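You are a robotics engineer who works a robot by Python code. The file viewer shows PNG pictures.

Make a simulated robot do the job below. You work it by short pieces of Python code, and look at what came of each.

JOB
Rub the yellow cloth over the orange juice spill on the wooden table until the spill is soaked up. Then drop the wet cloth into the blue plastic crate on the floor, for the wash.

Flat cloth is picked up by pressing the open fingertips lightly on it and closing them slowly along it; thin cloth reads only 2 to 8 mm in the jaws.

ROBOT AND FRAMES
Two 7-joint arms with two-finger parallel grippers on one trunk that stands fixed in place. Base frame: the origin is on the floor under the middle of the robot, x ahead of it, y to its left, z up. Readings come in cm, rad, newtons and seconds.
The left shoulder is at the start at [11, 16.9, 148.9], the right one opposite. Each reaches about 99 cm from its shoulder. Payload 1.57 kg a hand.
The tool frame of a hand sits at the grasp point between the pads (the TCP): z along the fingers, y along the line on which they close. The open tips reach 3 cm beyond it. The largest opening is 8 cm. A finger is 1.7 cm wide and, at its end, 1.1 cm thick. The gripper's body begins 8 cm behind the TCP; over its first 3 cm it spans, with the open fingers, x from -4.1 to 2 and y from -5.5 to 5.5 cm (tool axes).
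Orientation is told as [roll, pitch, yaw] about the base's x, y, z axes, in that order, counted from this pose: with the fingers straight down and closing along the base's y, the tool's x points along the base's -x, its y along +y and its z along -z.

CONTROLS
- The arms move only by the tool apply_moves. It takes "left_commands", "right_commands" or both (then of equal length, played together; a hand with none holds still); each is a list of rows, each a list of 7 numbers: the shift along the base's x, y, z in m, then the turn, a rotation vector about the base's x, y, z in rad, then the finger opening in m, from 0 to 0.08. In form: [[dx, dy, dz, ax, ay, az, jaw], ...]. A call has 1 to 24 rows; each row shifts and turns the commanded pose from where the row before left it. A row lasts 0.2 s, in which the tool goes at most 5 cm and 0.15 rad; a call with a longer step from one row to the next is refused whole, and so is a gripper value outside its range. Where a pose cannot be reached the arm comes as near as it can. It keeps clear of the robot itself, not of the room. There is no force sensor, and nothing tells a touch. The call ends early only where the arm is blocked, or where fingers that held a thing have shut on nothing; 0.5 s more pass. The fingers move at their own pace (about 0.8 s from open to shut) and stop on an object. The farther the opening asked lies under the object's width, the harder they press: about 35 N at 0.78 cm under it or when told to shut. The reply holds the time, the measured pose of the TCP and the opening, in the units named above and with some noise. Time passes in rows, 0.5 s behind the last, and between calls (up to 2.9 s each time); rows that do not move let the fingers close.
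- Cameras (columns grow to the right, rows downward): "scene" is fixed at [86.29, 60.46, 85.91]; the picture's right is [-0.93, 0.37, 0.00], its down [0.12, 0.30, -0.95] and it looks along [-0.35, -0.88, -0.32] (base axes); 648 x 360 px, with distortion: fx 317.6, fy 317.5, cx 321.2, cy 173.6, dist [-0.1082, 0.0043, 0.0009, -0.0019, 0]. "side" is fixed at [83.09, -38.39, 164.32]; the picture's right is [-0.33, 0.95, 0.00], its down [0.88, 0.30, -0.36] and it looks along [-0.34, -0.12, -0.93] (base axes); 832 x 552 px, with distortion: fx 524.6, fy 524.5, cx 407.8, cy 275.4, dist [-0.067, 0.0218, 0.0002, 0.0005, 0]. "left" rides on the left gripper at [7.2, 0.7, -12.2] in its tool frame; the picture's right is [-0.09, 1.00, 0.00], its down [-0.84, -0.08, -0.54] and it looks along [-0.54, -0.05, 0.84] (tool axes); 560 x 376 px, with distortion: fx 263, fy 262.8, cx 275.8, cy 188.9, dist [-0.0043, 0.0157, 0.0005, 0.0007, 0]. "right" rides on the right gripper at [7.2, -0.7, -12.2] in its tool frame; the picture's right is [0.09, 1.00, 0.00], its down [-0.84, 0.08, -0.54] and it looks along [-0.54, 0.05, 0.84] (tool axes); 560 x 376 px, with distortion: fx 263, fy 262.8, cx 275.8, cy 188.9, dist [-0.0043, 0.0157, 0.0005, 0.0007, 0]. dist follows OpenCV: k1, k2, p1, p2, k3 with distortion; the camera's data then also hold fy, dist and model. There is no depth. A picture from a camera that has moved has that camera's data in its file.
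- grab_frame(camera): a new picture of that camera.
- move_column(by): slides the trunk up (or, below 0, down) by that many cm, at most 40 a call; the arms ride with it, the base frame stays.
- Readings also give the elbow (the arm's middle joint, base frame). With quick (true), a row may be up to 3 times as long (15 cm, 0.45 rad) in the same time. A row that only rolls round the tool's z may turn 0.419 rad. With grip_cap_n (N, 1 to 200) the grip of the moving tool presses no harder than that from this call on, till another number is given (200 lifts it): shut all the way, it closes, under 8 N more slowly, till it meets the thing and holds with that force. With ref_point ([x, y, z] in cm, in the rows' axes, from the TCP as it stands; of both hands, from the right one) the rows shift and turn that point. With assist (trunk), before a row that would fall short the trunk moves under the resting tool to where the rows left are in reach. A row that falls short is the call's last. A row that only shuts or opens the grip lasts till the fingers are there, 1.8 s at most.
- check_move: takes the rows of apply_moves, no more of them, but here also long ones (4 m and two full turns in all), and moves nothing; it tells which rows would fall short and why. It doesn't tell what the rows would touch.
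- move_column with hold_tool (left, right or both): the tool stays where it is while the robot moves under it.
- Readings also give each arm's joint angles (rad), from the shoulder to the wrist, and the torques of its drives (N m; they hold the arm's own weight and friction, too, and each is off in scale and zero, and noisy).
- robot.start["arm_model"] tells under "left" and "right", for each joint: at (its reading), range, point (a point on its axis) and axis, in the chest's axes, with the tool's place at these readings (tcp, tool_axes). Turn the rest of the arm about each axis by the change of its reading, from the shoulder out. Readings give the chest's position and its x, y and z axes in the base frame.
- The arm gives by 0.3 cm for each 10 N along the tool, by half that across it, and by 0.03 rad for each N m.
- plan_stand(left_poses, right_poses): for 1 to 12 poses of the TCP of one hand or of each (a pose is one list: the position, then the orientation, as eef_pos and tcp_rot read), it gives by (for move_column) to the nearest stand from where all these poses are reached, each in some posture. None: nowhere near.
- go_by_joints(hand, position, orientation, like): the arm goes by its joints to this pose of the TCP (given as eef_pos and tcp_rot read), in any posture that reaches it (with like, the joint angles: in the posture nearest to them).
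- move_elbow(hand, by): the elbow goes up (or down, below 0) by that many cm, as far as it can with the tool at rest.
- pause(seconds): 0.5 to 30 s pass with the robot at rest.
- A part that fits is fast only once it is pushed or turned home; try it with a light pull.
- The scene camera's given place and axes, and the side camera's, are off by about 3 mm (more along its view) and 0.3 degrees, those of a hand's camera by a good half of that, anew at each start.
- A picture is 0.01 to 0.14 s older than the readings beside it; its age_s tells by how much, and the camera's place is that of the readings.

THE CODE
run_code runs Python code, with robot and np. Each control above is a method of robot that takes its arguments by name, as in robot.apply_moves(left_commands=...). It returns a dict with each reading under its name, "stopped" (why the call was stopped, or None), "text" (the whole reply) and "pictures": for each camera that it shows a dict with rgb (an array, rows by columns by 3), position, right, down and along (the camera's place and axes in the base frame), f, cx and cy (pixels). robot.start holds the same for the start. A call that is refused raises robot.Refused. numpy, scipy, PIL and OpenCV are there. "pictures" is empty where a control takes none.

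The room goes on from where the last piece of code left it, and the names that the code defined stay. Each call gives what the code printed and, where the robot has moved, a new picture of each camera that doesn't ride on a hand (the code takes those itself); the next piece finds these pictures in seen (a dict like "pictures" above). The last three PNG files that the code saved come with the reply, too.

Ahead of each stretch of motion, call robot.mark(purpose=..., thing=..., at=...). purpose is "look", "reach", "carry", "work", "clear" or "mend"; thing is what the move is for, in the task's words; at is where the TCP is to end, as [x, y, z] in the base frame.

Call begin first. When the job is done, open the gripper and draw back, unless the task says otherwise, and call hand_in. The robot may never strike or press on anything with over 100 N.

Request:
begin()

```text
The code runs in /workdir/runs/start0.
t: 0.0
left_eef_pos: [59.27, -4.32, 96.28]
left_tcp_rot: [0.003, 0.002, 0.0]
left_grip_width: 8.0
left_joint angles: [0.286, 0.278, -0.531, 0.204, -0.668, -0.632, 0.393]
left_joint torques: [-0.74, 9.7, -5.47, 3.57, -0.06, -0.11, -0.03]
left_elbow: [41.04, 3.01, 120.74]
right_eef_pos: [41.6, -57.89, 96.94]
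right_tcp_rot: [0.001, 0.001, -0.001]
right_grip_width: 8.02
right_joint angles: [0.096, 0.634, 0.637, -0.166, -0.367, -0.346, -1.162]
right_joint torques: [-0.21, 7.75, -3.18, 2.16, -0.06, 0.01, 0.04]
right_elbow: [35.08, -43.91, 134.19]
trunk travel left (down, up): [-80.3, 8.7]
chest position: [0.33, -0.35, 140.29]
chest axes: [[1.0, -0.0002, -0.0028], [0.0002, 1.0, 0.0014], [0.0028, -0.0014, 1.0]]
at 0 s; pictures: scene, side
```

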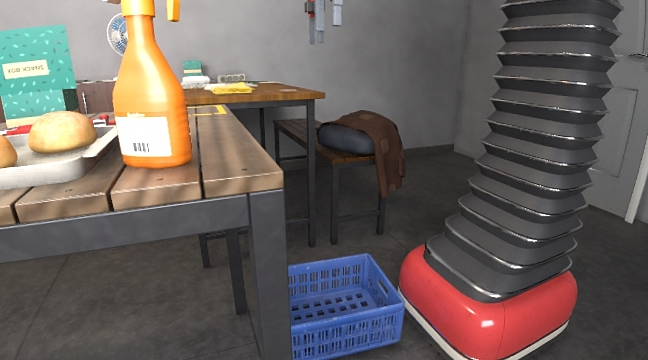

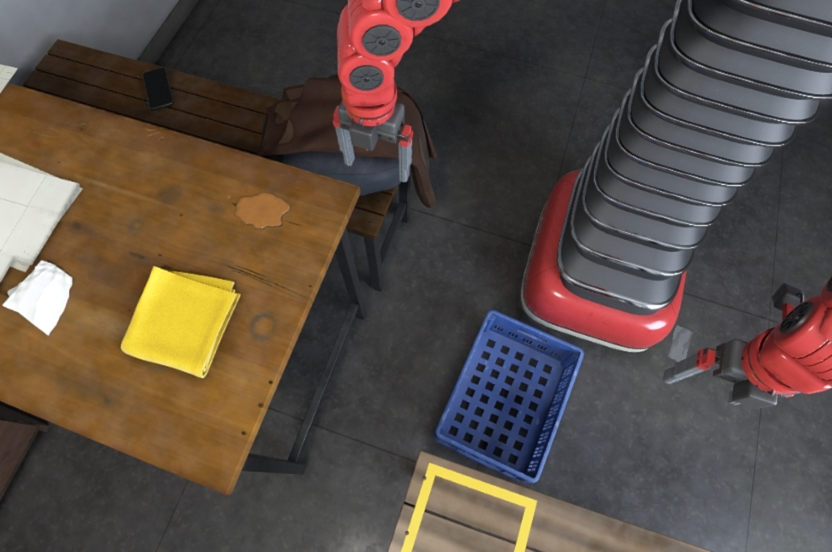

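```python
import cv2
from PIL import Image
print(robot.start.keys())
print(robot.start['arm_model'])
P={}
for c in ['scene','side','left','right']:
    r=robot.grab_frame(camera=c)
    P[c]=r['pictures'][c]
    print(c,{k:v for k,v in P[c].items() if k!='rgb'})
def save(name,rgb,box=None,s=1):
    im=Image.fromarray(np.asarray(rgb).astype(np.uint8))
    if box: im=im.crop(box)
    im=im.resize((int(im.width*s),int(im.height*s)),Image.LANCZOS)
    im.save(name)
save('a.png',P['side']['rgb'],(80,150,400,420),4)
save('b.png',P['scene']['rgb'],(160,50,360,130),6)
save('c.png',P['right']['rgb'],None,2)
```

```text
dict_keys(['stopped', 'text', 't', 'left_eef_pos', 'left_tcp_rot', 'left_grip_width', 'left_joint angles', 'left_joint torques', 'left_elbow', 'right_eef_pos', 'right_tcp_rot', 'right_grip_width', 'right_joint angles', 'right_joint torques', 'right_elbow', 'trunk travel left (down, up)', 'chest position', 'chest axes', 'pictures', 'arm_model'])
{'left': {'at': [0.28658, 0.27821, -0.53128, 0.20508, -0.66811, -0.63129, 0.3934], 'range': [[-2.46091, 2.46091], [-0.41888, 0.64577], [-0.62832, 0.62832], [-0.29671, 0.64577], [-2.86234, 2.86234], [-0.68068, 0.68068], [-3.00197, 3.00197]], 'point': [[10.58, 17.14, 8.56], [15.07, 18.42, -10.35], [23.53, 17.86, -17.53], [40.58, 3.4, -19.42], [45.62, 1.31, -17.57], [58.62, -4.08, -22.17], [58.65, -4.09, -28.16]], 'axis': [[-0.0028, 0.0014, 1.0], [0.8478, -2.8777, 0.0063], [1.2843, 0.3816, 1.4849], [-1.9402, -2.5956, 2.3449], [-0.8745, 0.363, -0.3217], [-1.1498, -2.7709, -0.0012], [-0.0044, 0.0014, 1.0]], 'slides': [False, False, False, False, False, False, False], 'tcp': [58.72, -4.11, -43.66], 'tool_axes': [[-1.0, 0.0, -0.0044], [0.0, 1.0, -0.0014], [0.0044, -0.0014, -1.0]]}, 'right': {'at': [0.09599, 0.6339, 0.63774, -0.16598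, -0.36739, -0.34558, -1.16187], 'range': [[-2.46091, 2.46091], [-0.41888, 0.64577], [-0.62832, 0.62832], [-0.29671, 0.64577], [-2.86234, 2.86234], [-0.68068, 0.68068], [-3.00197, 3.00197]], 'point': [[10.58, -16.73, 8.61], [19.49, -17.61, -6.22], [28.93, -21.96, -2.82], [34.74, -43.6, -5.97], [36.73, -48.16, -8.89], [40.88, -57.64, -21.49], [40.91, -57.64, -27.49]], 'axis': [[0.0028, -0.0014, -1.0], [-0.2873, -2.9862, 0.0032], [0.652, -0.0648, -1.8896], [-3.7106, -0.8142, -1.2524], [0.3444, -0.7905, -0.5065], [-2.7529, -1.1923, -0.0111], [0.0045, -0.0012, -1.0]], 'slides': [False, False, False, False, False, False, False], 'tcp': [40.98, -57.66, -42.99], 'tool_axes': [[-1.0, 0.0003, -0.0045], [0.0003, 1.0, -0.0012], [0.0045, -0.0012, -1.0]]}}
scene {'position': array([86.29, 60.46, 85.91]), 'right': array([-0.9301,  0.3674,  0.    ]), 'down': array([ 0.1187,  0.3006, -0.9463]), 'along': array([-0.3477, -0.8801, -0.3232]), 'f': 317.6, 'cx': 321.2, 'cy': 173.6, 'fy': 317.5, 'dist': array([-0.1082,  0.0043,  0.0009, -0.0019,  0.    ]), 'model': 'radial', 'age_s': 0.038}
side {'position': array([ 83.09, -38.39, 164.32]), 'right': array([-0.3259,  0.9454,  0.    ]), 'down': array([ 0.8803,  0.3035, -0.3647]), 'along': array([-0.3448, -0.1189, -0.9311]), 'f': 524.6, 'cx': 407.8, 'cy': 275.4, 'fy': 524.5, 'dist': array([-0.067 ,  0.0218,  0.0002,  0.0005,  0.    ]), 'model': 'radial', 'age_s': 0.017}
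left {'position': array([ 52.12,  -3.73, 108.49]), 'right': array([0.093 , 0.9957, 0.0021]), 'down': array([ 0.8373, -0.0794,  0.5408]), 'along': array([ 0.5386, -0.0486, -0.8411]), 'f': 263.0, 'cx': 275.8, 'cy': 188.9, 'fy': 262.8, 'dist': array([-0.0043,  0.0157,  0.0005,  0.0007,  0.    ]), 'model': 'radial', 'age_s': 0.015}
right {'position': array([ 34.39, -58.54, 109.05]), 'right': array([-0.091 ,  0.9959,  0.0032]), 'down': array([0.838 , 0.0749, 0.5405]), 'along': array([ 0.538 ,  0.0518, -0.8413]), 'f': 263.0, 'cx': 275.8, 'cy': 188.9, 'fy': 262.8, 'dist': array([-0.0043,  0.0157,  0.0005,  0.0007,  0.    ]), 'model': 'radial', 'age_s': 0.042}
at 3 s; pictures: a.png, b.png, c.png
```

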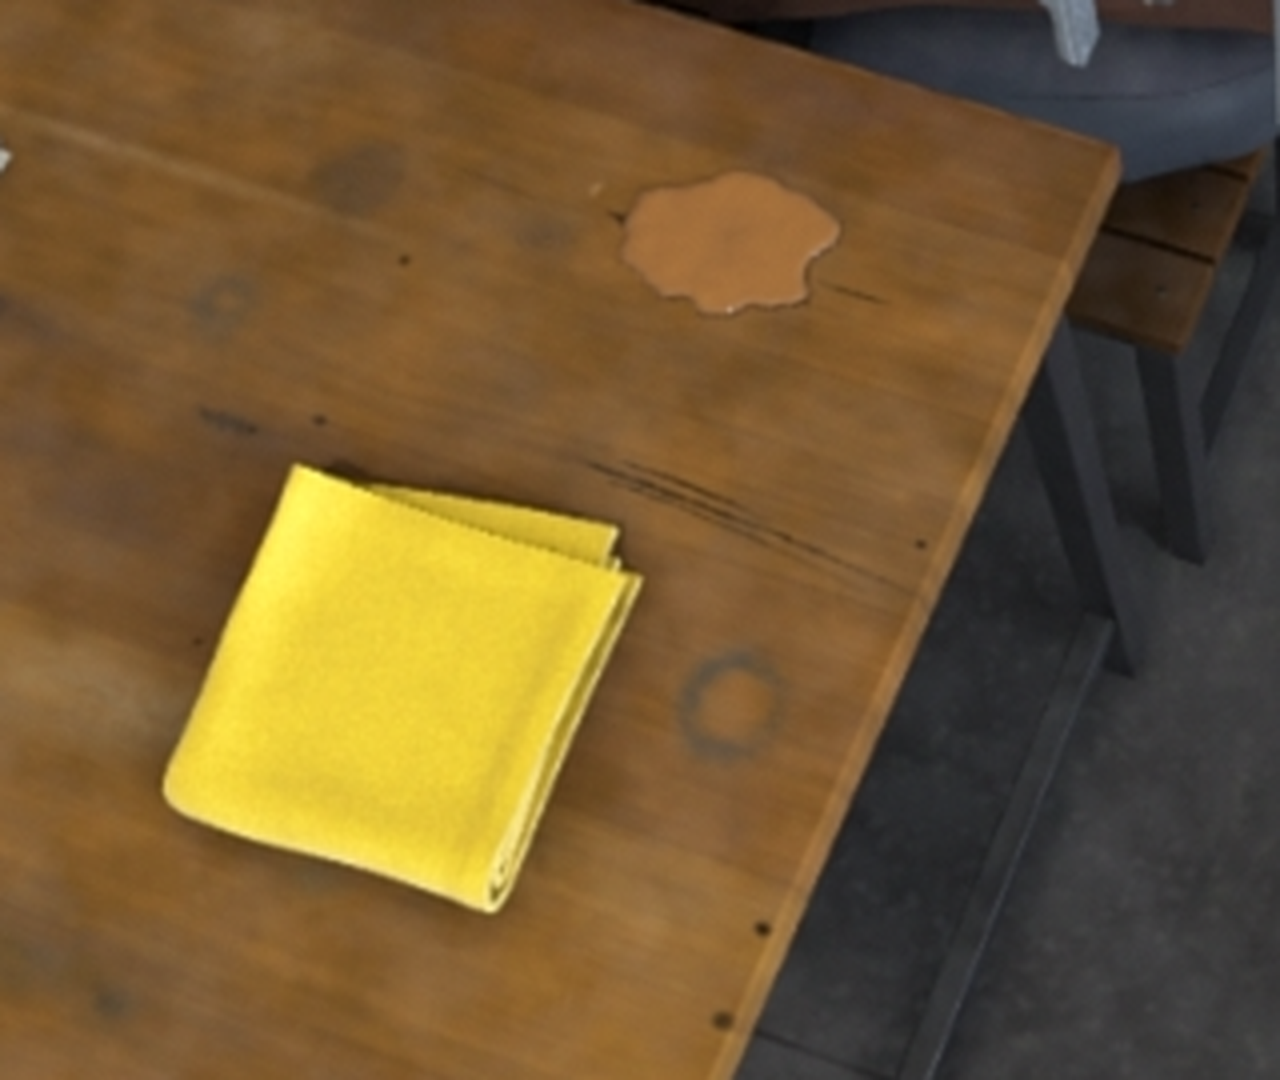

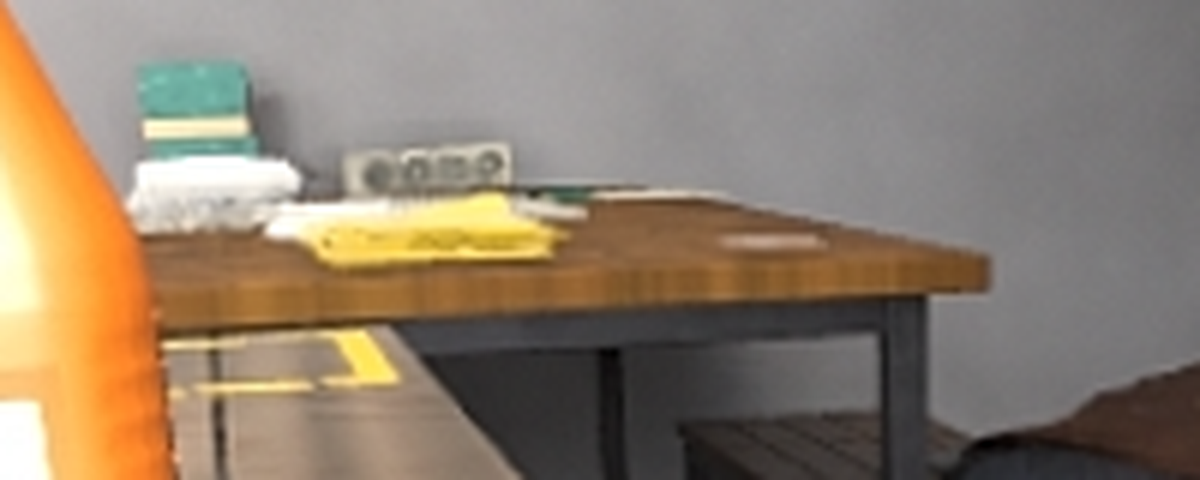

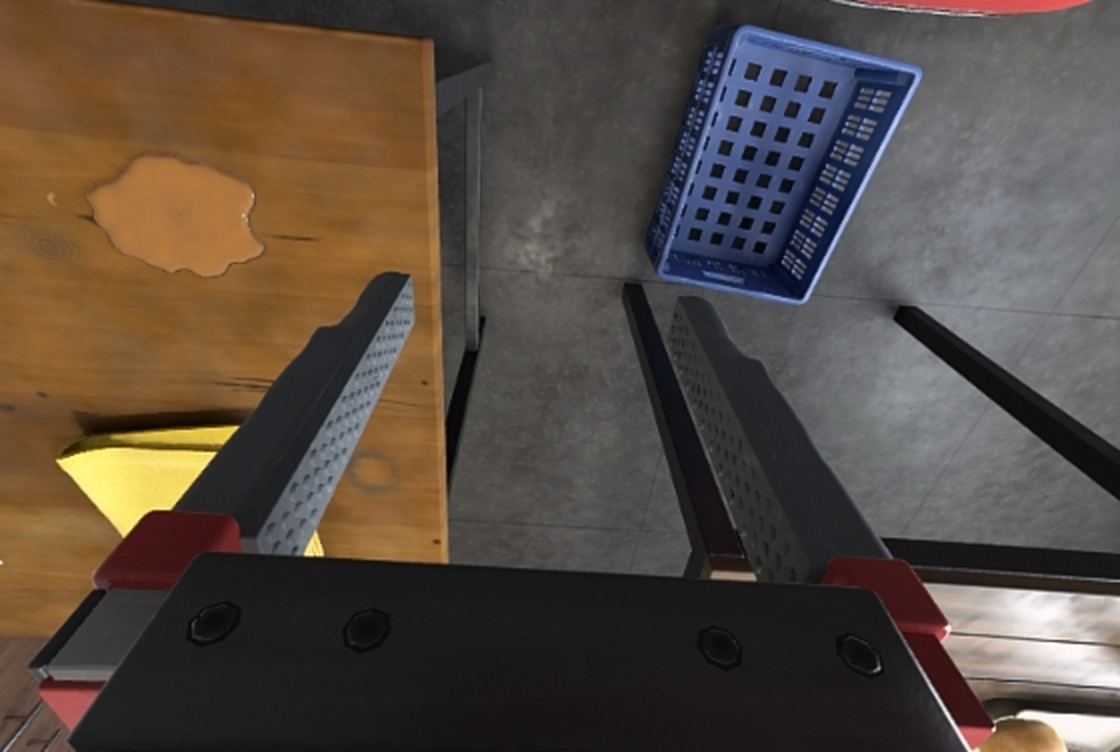

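```python
def ray(p,u,v):
    K=np.array([[p['f'],0,p['cx']],[0,p['fy'],p['cy']],[0,0,1]])
    x,y=cv2.undistortPoints(np.array([[[u,v]]],float),K,np.array(p['dist'])).ravel()
    d=x*np.array(p['right'])+y*np.array(p['down'])+np.array(p['along'])
    return np.array(p['position'],float),d/np.linalg.norm(d)
def atz(p,u,v,z):
    o,d=ray(p,u,v); return o+d*(z-o[2])/d[2]
def tri(*obs):
    A=np.zeros((3,3));b=np.zeros(3);R=[]
    for p,u,v in obs:
        o,d=ray(p,u,v);M=np.eye(3)-np.outer(d,d);A+=M;b+=M@o;R.append((o,M))
    X=np.linalg.solve(A,b)
    return X.round(2),[round(float(np.linalg.norm(M@(X-o))),2) for o,M in R]
def proj(p,X):
    X=np.atleast_2d(np.array(X,float))-np.array(p['position'])
    C=np.stack([X@np.array(p['right']),X@np.array(p['down']),X@np.array(p['along'])],1)
    K=np.array([[p['f'],0,p['cx']],[0,p['fy'],p['cy']],[0,0,1]])
    return cv2.projectPoints(C,np.zeros(3),np.zeros(3),K,np.array(p['dist']))[0].reshape(-1,2)
S,R_,C_=P['side'],P['right'],P['scene']
def sa(x,y): return (S,80+(x+.5)/4-.5,150+(y+.5)/4-.5)
def rc(x,y): return (R_,(x+.5)/2-.5,(y+.5)/2-.5)
def cb(x,y): return (C_,160+(x+.5)/6-.5,50+(y+.5)/6-.5)
print('corner',tri(sa(1118,149),rc(432,39)),tri(sa(1118,149),rc(432,39),cb(990,254)),tri(sa(1118,149),cb(990,254)))
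print('dot',tri(sa(921,544),rc(424,382)))
print('ring',tri(sa(731,706),rc(372,472)))
print('speck',tri(sa(596,188),rc(51,198)))
print('spill tip',tri(sa(806,299),rc(264,250)))
print('cloth corner',tri(sa(297,465),rc(57,460)),tri(sa(297,465),rc(57,460),cb(500,195)))
print('crate', tri((S,492,311),rc(742,25)),tri((S,583,351),rc(921,68)),tri((S,535,483),rc(805,303)),tri((S,436,434),rc(657,274)))
save('a.png',P['left']['rgb'],None,2)
save('b.png',P['side']['rgb'],(380,270,660,552),4)
save('c.png',P['scene']['rgb'],None,2)
```

```text
corner (array([ 34.92, -65.18,  73.97]), [0.04, 0.04]) (array([ 35.25, -64.85,  75.49]), [0.42, 0.36, 0.21]) (array([ 35.56, -64.68,  75.63]), [0.24, 0.24])
dot (array([ 57.6 , -66.23,  74.63]), [0.12, 0.12])
ring (array([ 67.48, -71.2 ,  74.68]), [0.06, 0.06])
speck (array([ 45.66, -88.67,  74.93]), [0.15, 0.15])
spill tip (array([ 47.86, -76.38,  74.75]), [0.17, 0.17])
cloth corner (array([ 64.44, -93.12,  78.62]), [0.08, 0.08]) (array([ 64.46, -92.91,  79.01]), [0.14, 0.29, 0.28])
crate (array([ 29.86, -29.92,  13.45]), [0.02, 0.02]) (array([33.12, -1.12, 14.11]), [0.14, 0.14]) (array([72.95, -5.52, 14.92]), [0.33, 0.33]) (array([ 69.55, -34.98,  14.64]), [0.12, 0.12])
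at 3 s; pictures: a.png, b.png, c.png
```

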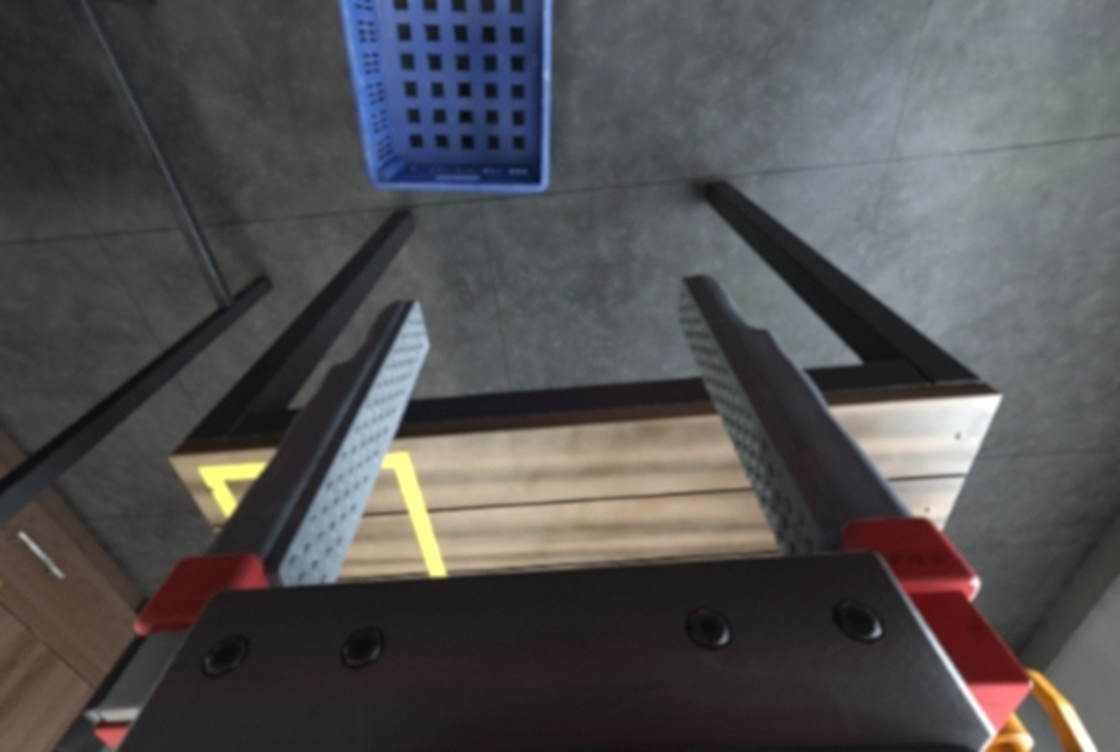

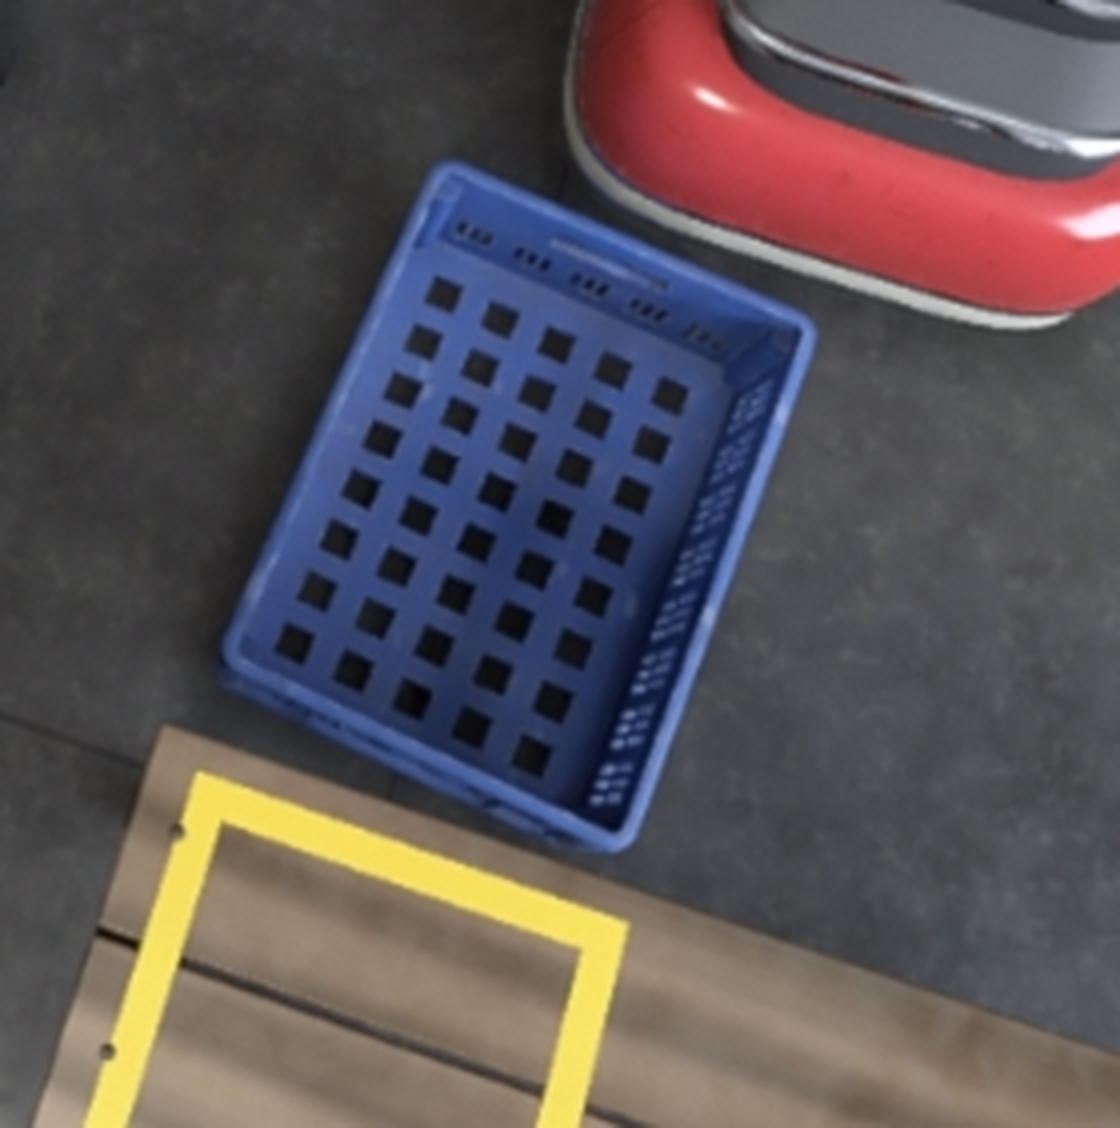

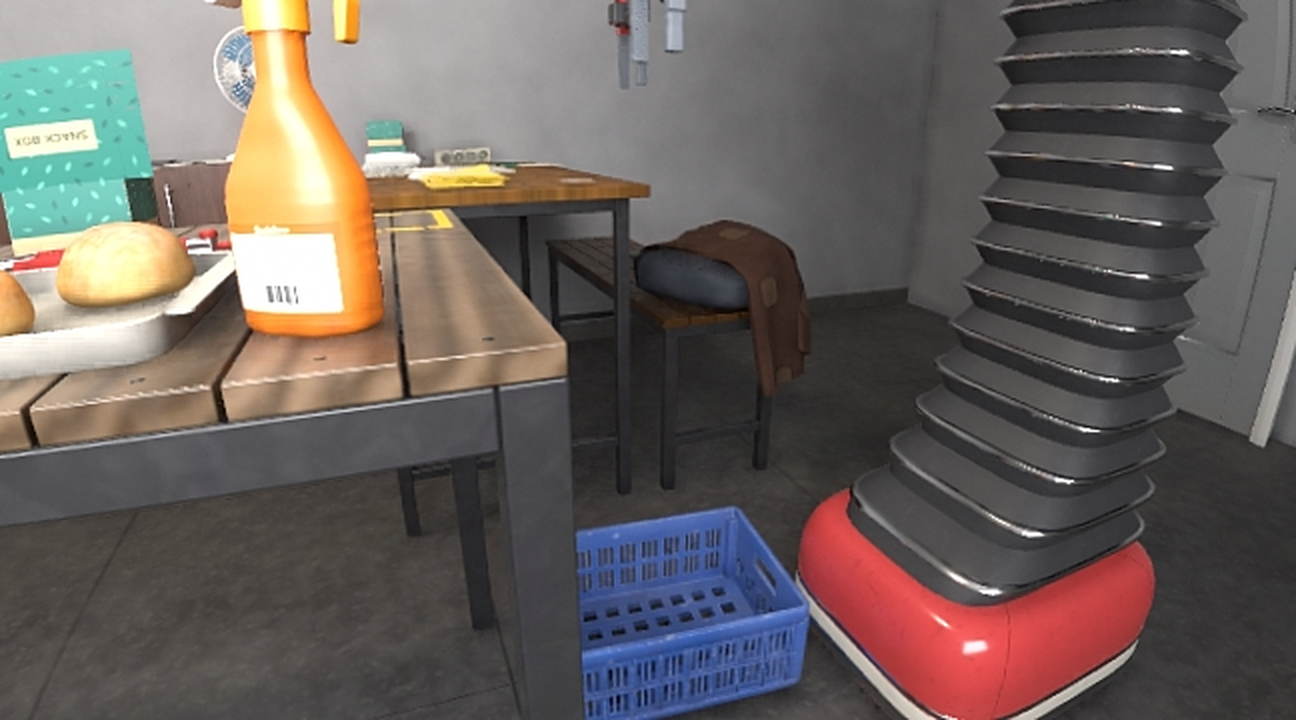

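```python
ZT=74.8
for n,(x,y) in dict(a=(297,465),b=(641,577),c=(497,910),d=(165,795),b2=(617,527)).items():
    print(n,[atz(*sa(x,y),z).round(1) for z in (75,77)])
sp=[(622,245),(640,195),(740,173),(790,190),(838,230),(808,270),(806,299),(730,313),(665,295)]
SP=np.array([atz(*sa(x,y),ZT) for x,y in sp]);print(SP.round(1),SP.mean(0))
print('table corners',atz(S,231,494,ZT),atz(S,359,187,ZT),atz(S,10,84,ZT))
print('tissue',[atz(S,u,v,ZT+1).round(1) for u,v in [(72,278),(48,334),(42,261),(82,186),(25,271)]])
print('table2',tri((S,421,451),(P['left'],85.5,229)), tri((C_,283,171),(P['left'],500.5,197)))
for pose in [[72,-85,77.5,0,0,0],[72,-85,77.5,0,0,-0.8],[72,-85,77.5,0,0,-1.57],[45,-81,78,0,0,0],[51,-18,45,0,0,0]]:
    print(pose,robot.plan_stand(right_poses=[pose])['text'])
```

```text
a [array([ 63.7, -95.3,  75. ]), array([ 64.1, -94.1,  77. ])]
b [array([ 63.4, -77.5,  75. ]), array([ 63.8, -76.6,  77. ])]
c [array([ 79.2, -76.8,  75. ]), array([ 79.3, -76. ,  77. ])]
d [array([ 79.7, -93.3,  75. ]), array([ 79.7, -92. ,  77. ])]
b2 [array([ 61.5, -79.6,  75. ]), array([ 62. , -78.7,  77. ])]
[[ 48.1 -85.9  74.8]
 [ 45.3 -86.3  74.8]
 [ 42.6 -82.1  74.8]
 [ 42.7 -79.4  74.8]
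 [ 44.  -76.2  74.8]
 [ 46.5 -76.7  74.8]
 [ 47.9 -76.2  74.8]
 [ 49.8 -79.3  74.8]
 [ 49.9 -82.7  74.8]] [ 46.323568   -80.55764223  74.8       ]
table corners [ 94.6942176  -64.33767496  74.8       ] [ 35.4030612  -64.99296107  74.8       ] [  35.42277743 -149.21249711   74.8       ]
tissue [array([  71.1, -108.5,   75.8]), array([  81.9, -106.8,   75.8]), array([  70.1, -116. ,   75.8]), array([  53.4, -117.5,   75.8]), array([  72.9, -118. ,   75.8])]
table2 (array([ 78.31, -37.8 ,  75.27]), [0.04, 0.04]) (array([78.18, 28.52, 75.06]), [0.05, 0.05])
[72, -85, 77.5, 0, 0, 0] by: None
[72, -85, 77.5, 0, 0, -0.8] by: None
[72, -85, 77.5, 0, 0, -1.57] by: None
[45, -81, 78, 0, 0, 0] by: None
[51, -18, 45, 0, 0, 0] by: -40.0
at 7 s; pictures: scene, side
```

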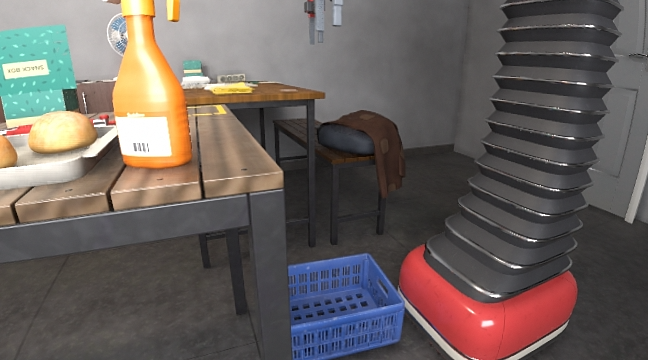

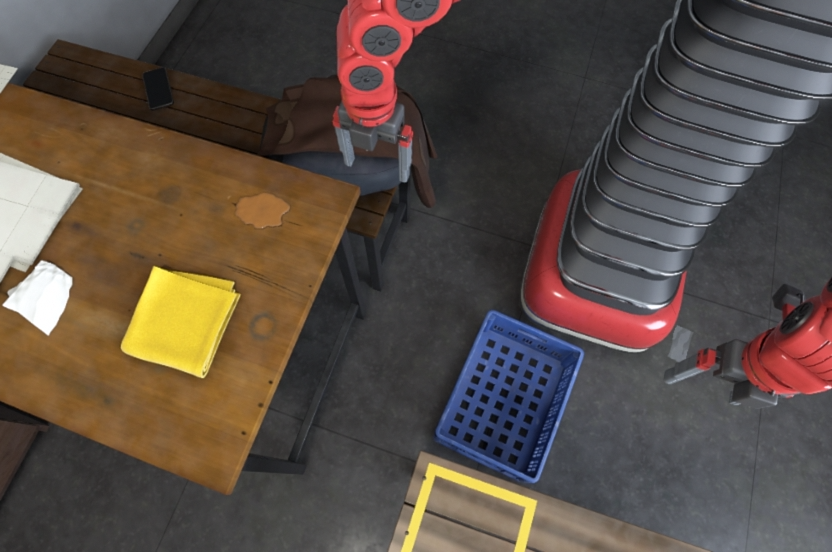

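```python
from scipy.spatial.transform import Rotation as Rot
from scipy.optimize import least_squares
AM=robot.start['arm_model']
R0=np.diag([-1.,1,-1])
def rpy2R(r): return Rot.from_euler('xyz',r).as_matrix()@R0
def R2rpy(R): return Rot.from_matrix(R@R0.T).as_euler('xyz')
def fk(q,h='right',full=False):
    m=AM[h];R=np.eye(3);t=np.zeros(3);pts=[]
    for i in range(7):
        p=np.array(m['point'][i]);a=np.array(m['axis'][i])
        pts.append(R@p+t)
        Ri=Rot.from_rotvec(a*(q[i]-m['at'][i])).as_matrix()
        t=R@(p-Ri@p)+t;R=R@Ri
    P_=R@np.array(m['tcp'])+t;RR=R@np.array(m['tool_axes']).T
    return (P_,RR,np.array(pts)) if full else (P_,RR)
def lean(az,tilt,roll):
    # fingers lean outward toward azimuth az by tilt; roll about own axis (0: closing line horizontal, camera toward robot)
    return Rot.from_euler('z',az).as_matrix()@Rot.from_euler('y',-tilt).as_matrix()@Rot.from_euler('z',roll).as_matrix()@R0
for name,p in [('cloth c',[71.5,-85,77.5]),('cloth n',[68,-81,77.5]),('spill',[46,-81,78]),('spillfar',[46,-88,78])]:
    az=np.arctan2(p[1]+17,p[0]-11)
    for tl in [10,20,30,40,50,60,70]:
        print(name,tl,[robot.plan_stand(right_poses=[list(p)+list(R2rpy(lean(az,np.radians(tl),ro)))])['by'] for ro in (0,np.pi/2,np.pi)])
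```

```text
cloth c 10 [None, None, None]
cloth c 20 [None, None, None]
cloth c 30 [None, None, None]
cloth c 40 [None, None, None]
cloth c 50 [None, None, None]
cloth c 60 [None, None, None]
cloth c 70 [None, None, None]
cloth n 10 [None, None, None]
cloth n 20 [None, None, None]
cloth n 30 [None, None, None]
cloth n 40 [None, None, None]
cloth n 50 [None, None, None]
cloth n 60 [None, None, None]
cloth n 70 [None, None, None]
spill 10 [None, None, None]
spill 20 [None, None, None]
spill 30 [-50.0, -50.0, -40.0]
spill 40 [-40.0, -40.0, -40.0]
spill 50 [-40.0, -40.0, -40.0]
spill 60 [-30.0, -30.0, -30.0]
spill 70 [-40.0, -40.0, -40.0]
spillfar 10 [None, None, None]
spillfar 20 [None, None, None]
spillfar 30 [None, None, None]
spillfar 40 [None, None, None]
spillfar 50 [-50.0, -50.0, -50.0]
spillfar 60 [-50.0, -50.0, -50.0]
spillfar 70 [-50.0, -50.0, -50.0]
at 15 s; pictures: scene, side
```

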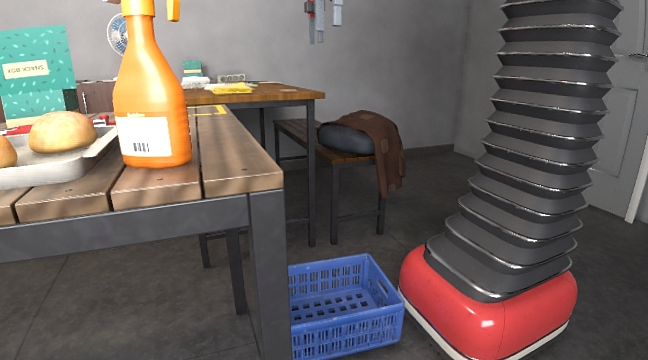

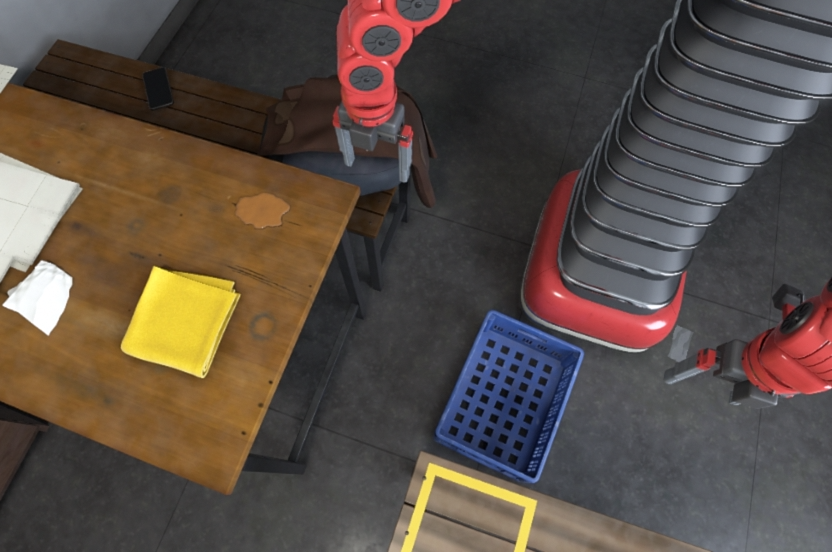

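```python
from scipy.optimize import minimize
rng=np.array(AM['right']['range'])
print(fk(AM['right']['at']))
sh=np.array(AM['right']['point'][0])
np.random.seed(0)
for tl in [0,10,20,30,40,50,60,70,80,90]:
    best=None
    for k in range(8):
        q0=rng[:,0]+np.random.rand(7)*(rng[:,1]-rng[:,0])
        def f(q):
            p,R=fk(q); return -np.hypot(*(p-sh)[:2])
        r=minimize(f,q0,bounds=rng,constraints={'type':'eq','fun':lambda q:10*(fk(q)[1][2,2]+np.cos(np.radians(max(tl,1))))},method='SLSQP')
        if r.success and (best is None or r.fun<best.fun): best=r
    if best is not None:
        p,R,pts=fk(best.x,full=True)
        print(tl,round(-best.fun,1),'z rel chest',p[2].round(1),best.x.round(2),'pts z',pts[:,2].round(1))
```

```text
(array([ 40.98, -57.66, -42.99]), array([[-1.0e+00,  3.0e-04,  4.5e-03],
       [ 3.0e-04,  1.0e+00, -1.2e-03],
       [-4.5e-03, -1.2e-03, -1.0e+00]]))
0 64.2 z rel chest -27.7 [ 0.29  0.58  0.09  0.02 -0.03 -0.6  -1.39] pts z [  8.6  -6.2  -4.4  -6.2  -4.7  -6.2 -12.2]
10 67.6 z rel chest -27.4 [ 0.29  0.58  0.09  0.02 -0.03 -0.55 -1.4 ] pts z [  8.6  -6.2  -4.4  -6.2  -4.7  -6.2 -12.1]
20 71.2 z rel chest -26.4 [ 0.29  0.58  0.09  0.02 -0.03 -0.49 -1.4 ] pts z [  8.6  -6.2  -4.4  -6.2  -4.7  -6.2 -11.9]
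30 74.6 z rel chest -24.8 [ 0.29  0.58  0.09  0.02 -0.03 -0.44  1.79] pts z [  8.6  -6.2  -4.4  -6.2  -4.7  -6.2 -11.4]
40 77.7 z rel chest -22.7 [ 0.29  0.58  0.09  0.02 -0.03 -0.38 -1.4 ] pts z [  8.6  -6.2  -4.4  -6.2  -4.7  -6.2 -10.8]
50 80.3 z rel chest -20.0 [ 0.29  0.58  0.09  0.02 -0.02 -0.32 -1.38] pts z [  8.6  -6.2  -4.4  -6.2  -4.7  -6.2 -10.1]
60 82.5 z rel chest -17.0 [ 0.29  0.58  0.09  0.02 -0.02 -0.26  3.  ] pts z [ 8.6 -6.2 -4.4 -6.2 -4.7 -6.2 -9.2]
70 84.1 z rel chest -13.6 [ 0.29  0.58  0.09  0.02 -0.02 -0.2  -2.89] pts z [ 8.6 -6.2 -4.4 -6.2 -4.7 -6.2 -8.3]
80 85.0 z rel chest -10.0 [ 0.29  0.58  0.09  0.02 -0.01 -0.15 -0.92] pts z [ 8.6 -6.2 -4.4 -6.2 -4.7 -6.2 -7.3]
90 85.4 z rel chest -6.2 [ 0.29  0.58  0.09  0.02  0.   -0.09 -2.38] pts z [ 8.6 -6.2 -4.4 -6.2 -4.7 -6.2 -6.2]
at 15 s; pictures: none, as the robot has not moved
```

```python
st=robot.start
CH=np.array(st['chest position']);CA=np.array(st['chest axes']).T
def ik(p,R,q0,chz,w=0.3,mg=0.0):
    c=np.array([CH[0],CH[1],chz])
    pl=CA.T@(np.array(p)-c);Rl=CA.T@R
    lo,hi=rng[:,0]+mg,rng[:,1]-mg
    q0=np.clip(q0,lo+1e-4,hi-1e-4)
    sc=np.array([1,3,2,4,1,3,1])
    def res(q):
        a,B=fk(q);return np.r_[a-pl,30*Rot.from_matrix(B@Rl.T).as_rotvec(),w*sc*(q-q0)]
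    r=least_squares(res,q0,bounds=(lo,hi))
    return r.x,np.linalg.norm(r.fun[:3]),np.linalg.norm(r.fun[3:6])/30
q=np.array(st['right_joint angles']);p0=np.array(st['right_eef_pos']);Rs=rpy2R(st['right_tcp_rot'])
for a in range(0,26,2):
    q,e,er=ik(p0,Rs,q,140.3-a);print(a,q.round(2),round(e,2),round(er,3))
def orient(az,tilt,yaw):  # yaw about the vertical first, then lean toward azimuth az (degrees)
    return lean(np.radians(az),np.radians(tilt),np.radians(yaw-az))
q24=q.copy()
for az in (-42,-49,-56,-60):
    q=q24.copy();print('az',az)
    for s in np.linspace(0,1,11)[1:]:
        q,e,er=ik(p0+s*(np.array([64.5,-78.8,97])-p0),orient(az,62*s,(az+180)*s),q,140.3-24)
        if s>0.45:print(round(s,1),q.round(2),round(e,2),round(er,3))
```

```text
0 [ 0.1   0.63  0.62 -0.17 -0.35 -0.35 -1.15] 0.0 0.0
2 [ 0.1   0.65  0.63 -0.16 -0.4  -0.36 -1.14] 0.54 0.01
4 [ 0.08  0.65  0.63 -0.13 -0.39 -0.4  -1.16] 1.38 0.029
6 [ 0.06  0.65  0.63 -0.11 -0.38 -0.44 -1.18] 2.04 0.046
8 [ 0.04  0.65  0.63 -0.08 -0.37 -0.48 -1.2 ] 2.53 0.059
10 [ 0.02  0.65  0.63 -0.05 -0.37 -0.52 -1.22] 2.86 0.069
12 [-0.    0.65  0.63 -0.02 -0.38 -0.56 -1.25] 3.05 0.075
14 [-0.02  0.65  0.63  0.01 -0.38 -0.6  -1.27] 3.1 0.076
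16 [-0.03  0.58  0.63  0.09 -0.21 -0.68 -1.3 ] 2.91 0.064
18 [-0.05  0.62  0.63  0.09 -0.33 -0.68 -1.33] 2.74 0.06
20 [-0.06  0.65  0.63  0.09 -0.42 -0.68 -1.36] 2.57 0.051
22 [-0.07  0.65  0.63  0.09 -0.43 -0.68 -1.36] 3.06 0.039
24 [-0.09  0.65  0.63  0.1  -0.45 -0.68 -1.37] 3.95 0.051
az -42
0.5 [ 0.07  0.55  0.58  0.16  0.18 -0.59 -2.37] 0.0 0.0
0.6 [ 0.14  0.53  0.53  0.17  0.26 -0.55 -2.56] 0.0 0.0
0.7 [ 0.22  0.52  0.48  0.17  0.31 -0.51 -2.76] 0.0 0.0
0.8 [ 0.33  0.51  0.4   0.16  0.33 -0.46 -2.97] 0.0 0.0
0.9 [ 0.85  0.49  0.    0.18  0.1  -0.41 -3.  ] 0.01 0.001
1.0 [ 1.08  0.58 -0.19 -0.   -0.07 -0.21 -3.  ] 1.09 0.04
az -49
0.5 [ 0.04  0.55  0.58  0.17  0.11 -0.59 -2.31] 0.0 0.0
0.6 [ 0.1   0.53  0.53  0.17  0.17 -0.55 -2.48] 0.0 0.0
0.7 [ 0.18  0.52  0.48  0.17  0.21 -0.5  -2.66] 0.0 0.0
0.8 [ 0.28  0.51  0.41  0.17  0.21 -0.45 -2.85] 0.0 0.0
0.9 [ 0.46  0.49  0.26  0.17  0.14 -0.4  -3.  ] 0.0 0.0
1.0 [ 0.89  0.53 -0.07  0.08 -0.13 -0.28 -3.  ] 0.01 0.001
az -56
0.5 [ 0.    0.56  0.58  0.16  0.01 -0.57 -2.26] 0.0 0.0
0.6 [ 0.06  0.54  0.53  0.16  0.06 -0.53 -2.42] 0.0 0.0
0.7 [ 0.14  0.52  0.48  0.16  0.08 -0.49 -2.58] 0.0 0.0
0.8 [ 0.23  0.51  0.4   0.16  0.06 -0.44 -2.75] 0.0 0.0
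0.9 [ 0.34  0.51  0.32  0.14  0.01 -0.37 -2.9 ] 0.0 0.0
1.0 [ 0.51  0.52  0.18  0.1  -0.13 -0.29 -3.  ] 0.01 0.0
az -60
0.5 [-0.01  0.56  0.57  0.16 -0.04 -0.57 -2.22] 0.0 0.0
0.6 [ 0.05  0.54  0.53  0.16 -0.   -0.53 -2.38] 0.0 0.0
0.7 [ 0.13  0.52  0.47  0.16  0.01 -0.48 -2.53] 0.0 0.0
0.8 [ 0.22  0.52  0.39  0.15 -0.02 -0.43 -2.68] 0.0 0.0
0.9 [ 0.32  0.52  0.3   0.13 -0.1  -0.37 -2.81] 0.0 0.0
1.0 [ 0.49  0.54  0.17  0.07 -0.27 -0.28 -2.86] 0.02 0.0
at 15 s; pictures: none, as the robot has not moved
```

```python
SH=(CH+CA@sh)[:2]
def polar(r,az,z): return np.array([SH[0]+r*np.cos(np.radians(az)),SH[1]+r*np.sin(np.radians(az)),z])
def mkrows(p,R,poses):
    rows=[]
    for (p1,R1,j) in poses:
        rows.append([float(v) for v in np.r_[(np.array(p1)-p)/100,Rot.from_matrix(R1@R.T).as_rotvec(),j]]);p=np.array(p1,float);R=R1
    return rows
def ease(n,k=3):
    v=np.minimum(1,np.minimum(np.arange(1,n+1),np.arange(n,0,-1))/k);return np.cumsum(v)/v.sum()
def slerp(Ra,Rb,s): return Rot.from_rotvec(s*Rot.from_matrix(Rb@Ra.T).as_rotvec()).as_matrix()@Ra
def line(pa,Ra,pb,Rb,n,j,k=3): return [(np.array(pa)+s*(np.array(pb)-np.array(pa)),slerp(Ra,Rb,s),j) for s in ease(n,k)]
def mx(rows): a=np.array(rows);return np.linalg.norm(a[:,:3],axis=1).max().round(3),np.linalg.norm(a[:,3:6],axis=1).max().round(3)
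for az in (-45,-49,-53,-57):
  Rg=orient(az,63,az+180)
  for r,z in [(77,101),(78,102)]:
    ps=line(p0,Rs,polar(r,-49,z),Rg,19,0.08)
    ps+=[(polar(r,-49,121),Rg,.08),(polar(81,-49,119),Rg,.08),(polar(82,-49,117),Rg,.08),(polar(82.5,-49,116),Rg,.08),(polar(83,-49,116),Rg,.08)]
    rows=mkrows(p0,Rs,ps)
    print(az,r,z,mx(rows[:19]),robot.check_move(right_commands=rows)['text'])
```

```text
-45 77 101 (np.float64(0.016), np.float64(0.146)) every row is in reach
-45 78 102 (np.float64(0.016), np.float64(0.146)) every row is in reach
-49 77 101 (np.float64(0.016), np.float64(0.142)) every row is in reach
-49 78 102 (np.float64(0.016), np.float64(0.142)) every row is in reach
-53 77 101 (np.float64(0.016), np.float64(0.139)) right hand would fall short: row 20 (row 20: joint 2 at its end (1 is at the shoulder); short by 4.8 cm and 0.0 rad; another posture of the arm reaches the last pose; with assist the robot looks for a place from which the rows are in reach)
-53 78 102 (np.float64(0.016), np.float64(0.139)) right hand would fall short: row 20 (row 20: joint 2 at its end (1 is at the shoulder); short by 4.2 cm and 0.0 rad; another posture of the arm reaches the last pose; with assist the robot looks for a place from which the rows are in reach)
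-57 77 101 (np.float64(0.016), np.float64(0.136)) right hand would fall short: row 20 (row 20: joint 2 at its end (1 is at the shoulder); short by 3.8 cm and 0.0 rad; another posture of the arm reaches the last pose; with assist the robot looks for a place from which the rows are in reach)
-57 78 102 (np.float64(0.016), np.float64(0.136)) every row is in reach
at 19 s; pictures: scene, side
```

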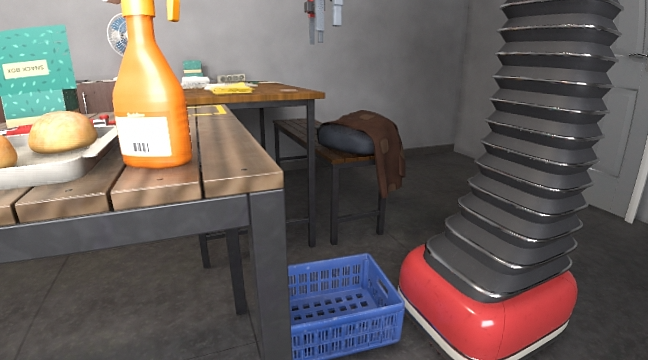

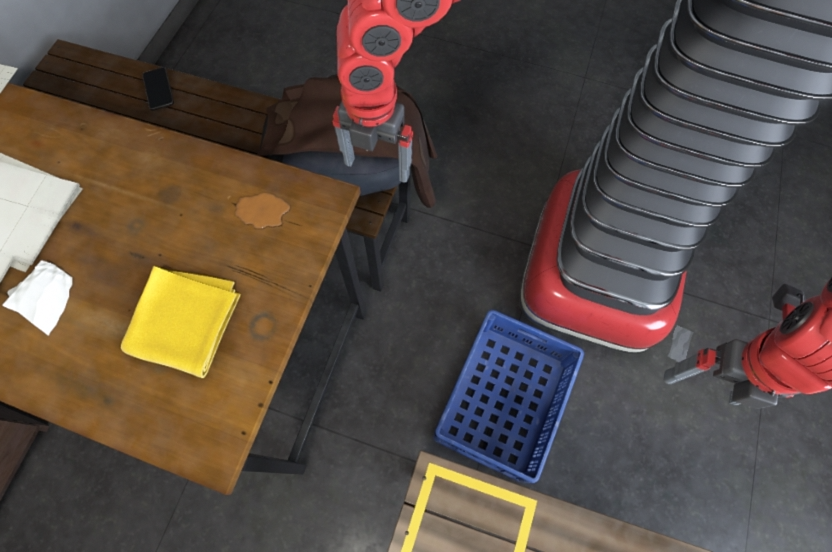

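```python
Rg=orient(-49,63,131)
p1=polar(78,-49,102)
def show(r):
    print(r['stopped'],'t',r['t']);
    for k in ['right_eef_pos','right_tcp_rot','right_grip_width','right_joint angles','right_joint torques','right_elbow','chest position','left_eef_pos']: print(' ',k,r[k])
robot.mark(purpose='reach',thing='yellow cloth',at=[65,-79.4,77])
r=robot.apply_moves(right_commands=mkrows(p0,Rs,line(p0,Rs,p1,Rg,19,0.08)))
show(r);print(p1,R2rpy(Rg));print(r['text'])
P1=robot.grab_frame(camera='right')['pictures']['right'];save('a.png',P1['rgb'],None,2)
```

```text
None t 23.1
  right_eef_pos [62.2, -75.96, 102.03]
  right_tcp_rot [0.003, 1.093, 2.286]
  right_grip_width 8.02
  right_joint angles [0.452, 0.469, 0.269, -0.099, -1.136, 0.056, -1.995]
  right_joint torques [-0.2, 15.02, 1.2, 3.16, 0.14, 0.47, 0.09]
  right_elbow [38.58, -45.05, 123.35]
  chest position [0.35, -0.36, 140.3]
  left_eef_pos [59.26, -4.27, 96.26]
[ 62.10336626 -75.96151726 102.        ] [0.         1.09955743 2.28638132]
t: 23.1
left_eef_pos: [59.26, -4.27, 96.26]
left_tcp_rot: [0.003, 0.002, 0.0]
left_grip_width: 8.0
left_joint angles: [0.288, 0.278, -0.531, 0.204, -0.668, -0.632, 0.393]
left_joint torques: [-1.13, 9.44, -5.31, 3.66, 0.08, -0.09, 0.0]
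left_elbow: [40.92, 3.61, 120.76]
right_eef_pos: [62.2, -75.96, 102.03]
right_tcp_rot: [0.003, 1.093, 2.286]
right_grip_width: 8.02
right_joint angles: [0.452, 0.469, 0.269, -0.099, -1.136, 0.056, -1.995]
right_joint torques: [-0.2, 15.02, 1.2, 3.16, 0.14, 0.47, 0.09]
right_elbow: [38.58, -45.05, 123.35]
right joints allow a turn about the tool's z of: [6.283, -2.793]
trunk travel left (down, up): [-80.3, 8.7]
chest position: [0.35, -0.36, 140.3]
chest axes: [[1.0, 0.0, -0.0029], [0.0, 1.0, 0.0015], [0.0029, -0.0015, 1.0]]
at 23 s; pictures: scene, side, a.png
```

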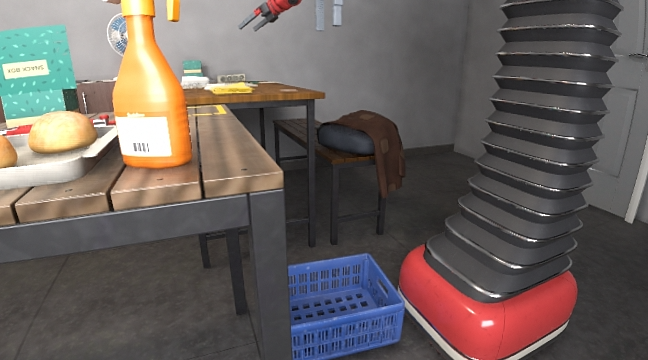

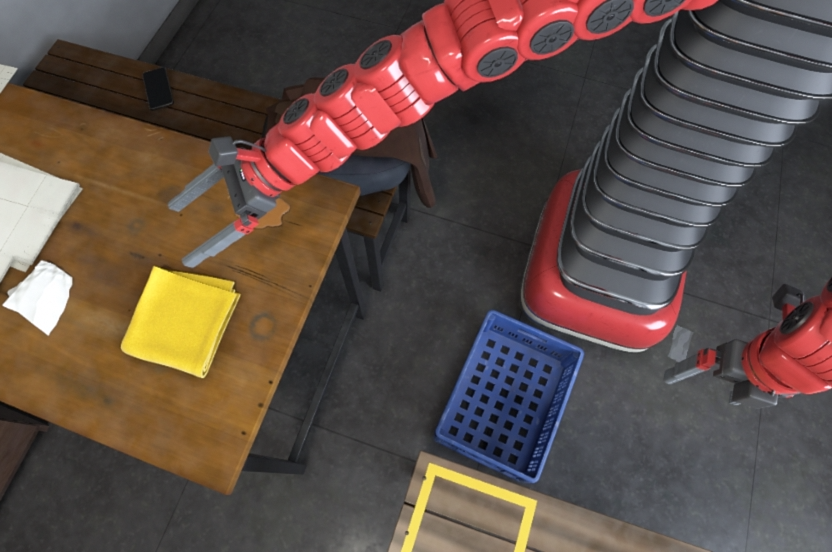

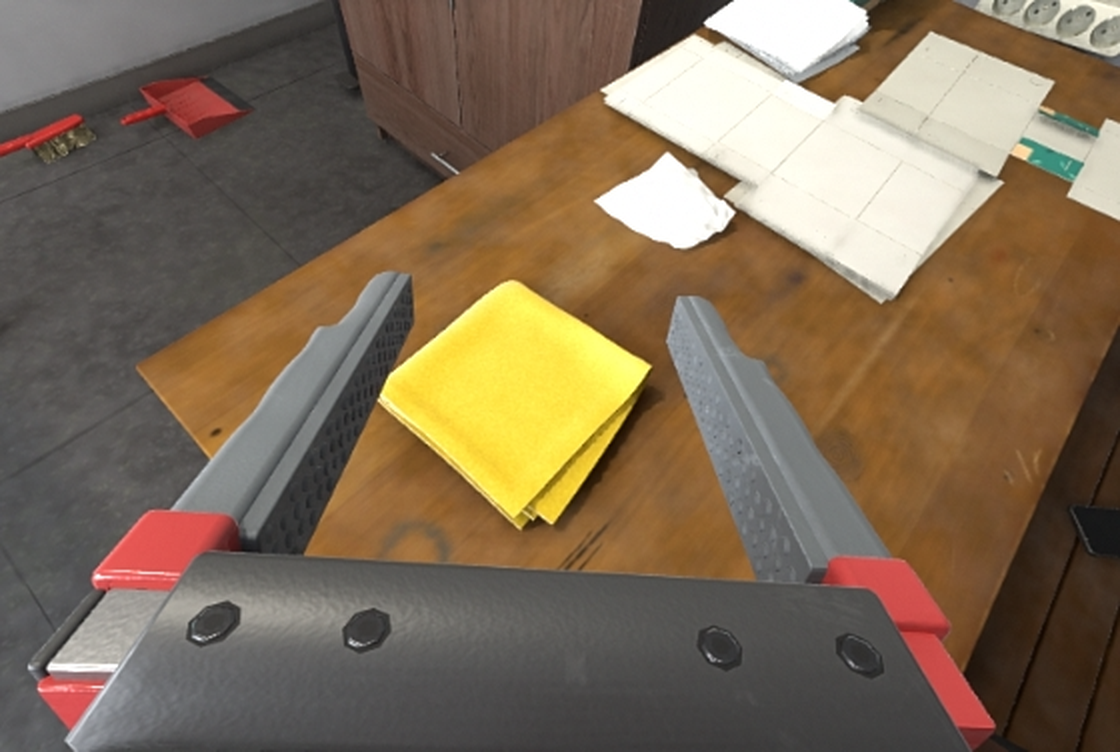

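```python
ps=[(polar(78,-49,102+2*i),Rg,.08) for i in range(1,11)]+[(polar(80,-49,121),Rg,.08),(polar(81,-49,120),Rg,.08),(polar(82,-49,118),Rg,.08),(polar(82.5,-49,116),Rg,.08),(polar(83,-49,115),Rg,.08),(polar(83.5,-49,115),Rg,.08),(polar(84,-49,115),Rg,.08),(polar(85,-49,115),Rg,.08),(polar(86,-49,115),Rg,.08)]
c=robot.check_move(right_commands=mkrows(p1,Rg,ps));print(c)
q=np.array(r['right_joint angles']);print(CH+CA@fk(q)[0])
for p_,R__,_ in ps:
    q,e,er=ik(p_,R__,q,140.3);print(p_.round(1),q.round(2),round(e,2),round(er,3))
```

```text
{'stopped': None, 'text': 'right hand would fall short: row 16, 17, 18, 19 (row 16: joint 5 at its end (1 is at the shoulder); short by 0.6 cm and 0.0 rad; no clear posture reaches the last pose from here; with assist the robot looks for a place from which the rows are in reach)', 'right hand would fall short': 'row 16, 17, 18, 19 (row 16: joint 5 at its end (1 is at the shoulder); short by 0.6 cm and 0.0 rad; no clear posture reaches the last pose from here; with assist the robot looks for a place from which the rows are in reach)', 'pictures': {}}
[ 54.42331937 -78.30910321 101.5823081 ]
[ 62.1 -76.  104. ] [ 0.54  0.49  0.12 -0.08 -1.16 -0.02 -1.92] 0.01 0.0
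[ 62.1 -76.  106. ] [ 0.47  0.51  0.18 -0.11 -1.16 -0.01 -1.95] 0.0 0.0
[ 62.1 -76.  108. ] [ 0.42  0.53  0.22 -0.12 -1.17 -0.   -1.98] 0.0 0.0
[ 62.1 -76.  110. ] [ 0.4   0.56  0.24 -0.14 -1.19 -0.   -2.  ] 0.0 0.0
[ 62.1 -76.  112. ] [ 0.39  0.58  0.26 -0.15 -1.21 -0.   -2.02] 0.0 0.0
[ 62.1 -76.  114. ] [ 0.38  0.6   0.26 -0.17 -1.23 -0.01 -2.04] 0.0 0.0
[ 62.1 -76.  116. ] [ 0.39  0.62  0.27 -0.18 -1.25 -0.01 -2.05] 0.0 0.0
[ 62.1 -76.  118. ] [ 0.4   0.65  0.26 -0.19 -1.26 -0.02 -2.05] 0.0 0.0
[ 62.1 -76.  120. ] [ 0.22  0.65  0.4  -0.19 -2.12 -0.   -1.31] 0.06 0.002
[ 62.1 -76.  122. ] [ 0.13  0.65  0.48 -0.17 -2.61  0.02 -0.88] 0.02 0.001
[ 63.4 -77.5 121. ] [ 0.27  0.61  0.36 -0.16 -2.59  0.02 -0.76] 0.0 0.0
[ 64.1 -78.2 120. ] [ 0.37  0.59  0.29 -0.15 -2.61  0.02 -0.67] 0.0 0.0
[ 64.7 -79.  118. ] [ 0.51  0.57  0.19 -0.14 -2.75  0.01 -0.45] 0.02 0.0
[ 65.1 -79.4 116. ] [ 0.59  0.54  0.14 -0.12 -2.86  0.01 -0.3 ] 0.31 0.005
[ 65.4 -79.7 115. ] [ 0.61  0.53  0.12 -0.12 -2.86  0.   -0.28] 0.87 0.01
[ 65.7 -80.1 115. ] [ 0.62  0.53  0.11 -0.12 -2.86  0.   -0.28] 1.32 0.014
[ 66.  -80.5 115. ] [ 0.63  0.53  0.11 -0.12 -2.86  0.   -0.28] 1.78 0.018
[ 66.7 -81.2 115. ] [ 0.64  0.53  0.1  -0.11 -2.86  0.   -0.28] 2.71 0.025
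[ 67.4 -82.  115. ] [ 0.65  0.53  0.1  -0.11 -2.86  0.   -0.28] 3.65 0.031
at 23 s; pictures: scene, side
```

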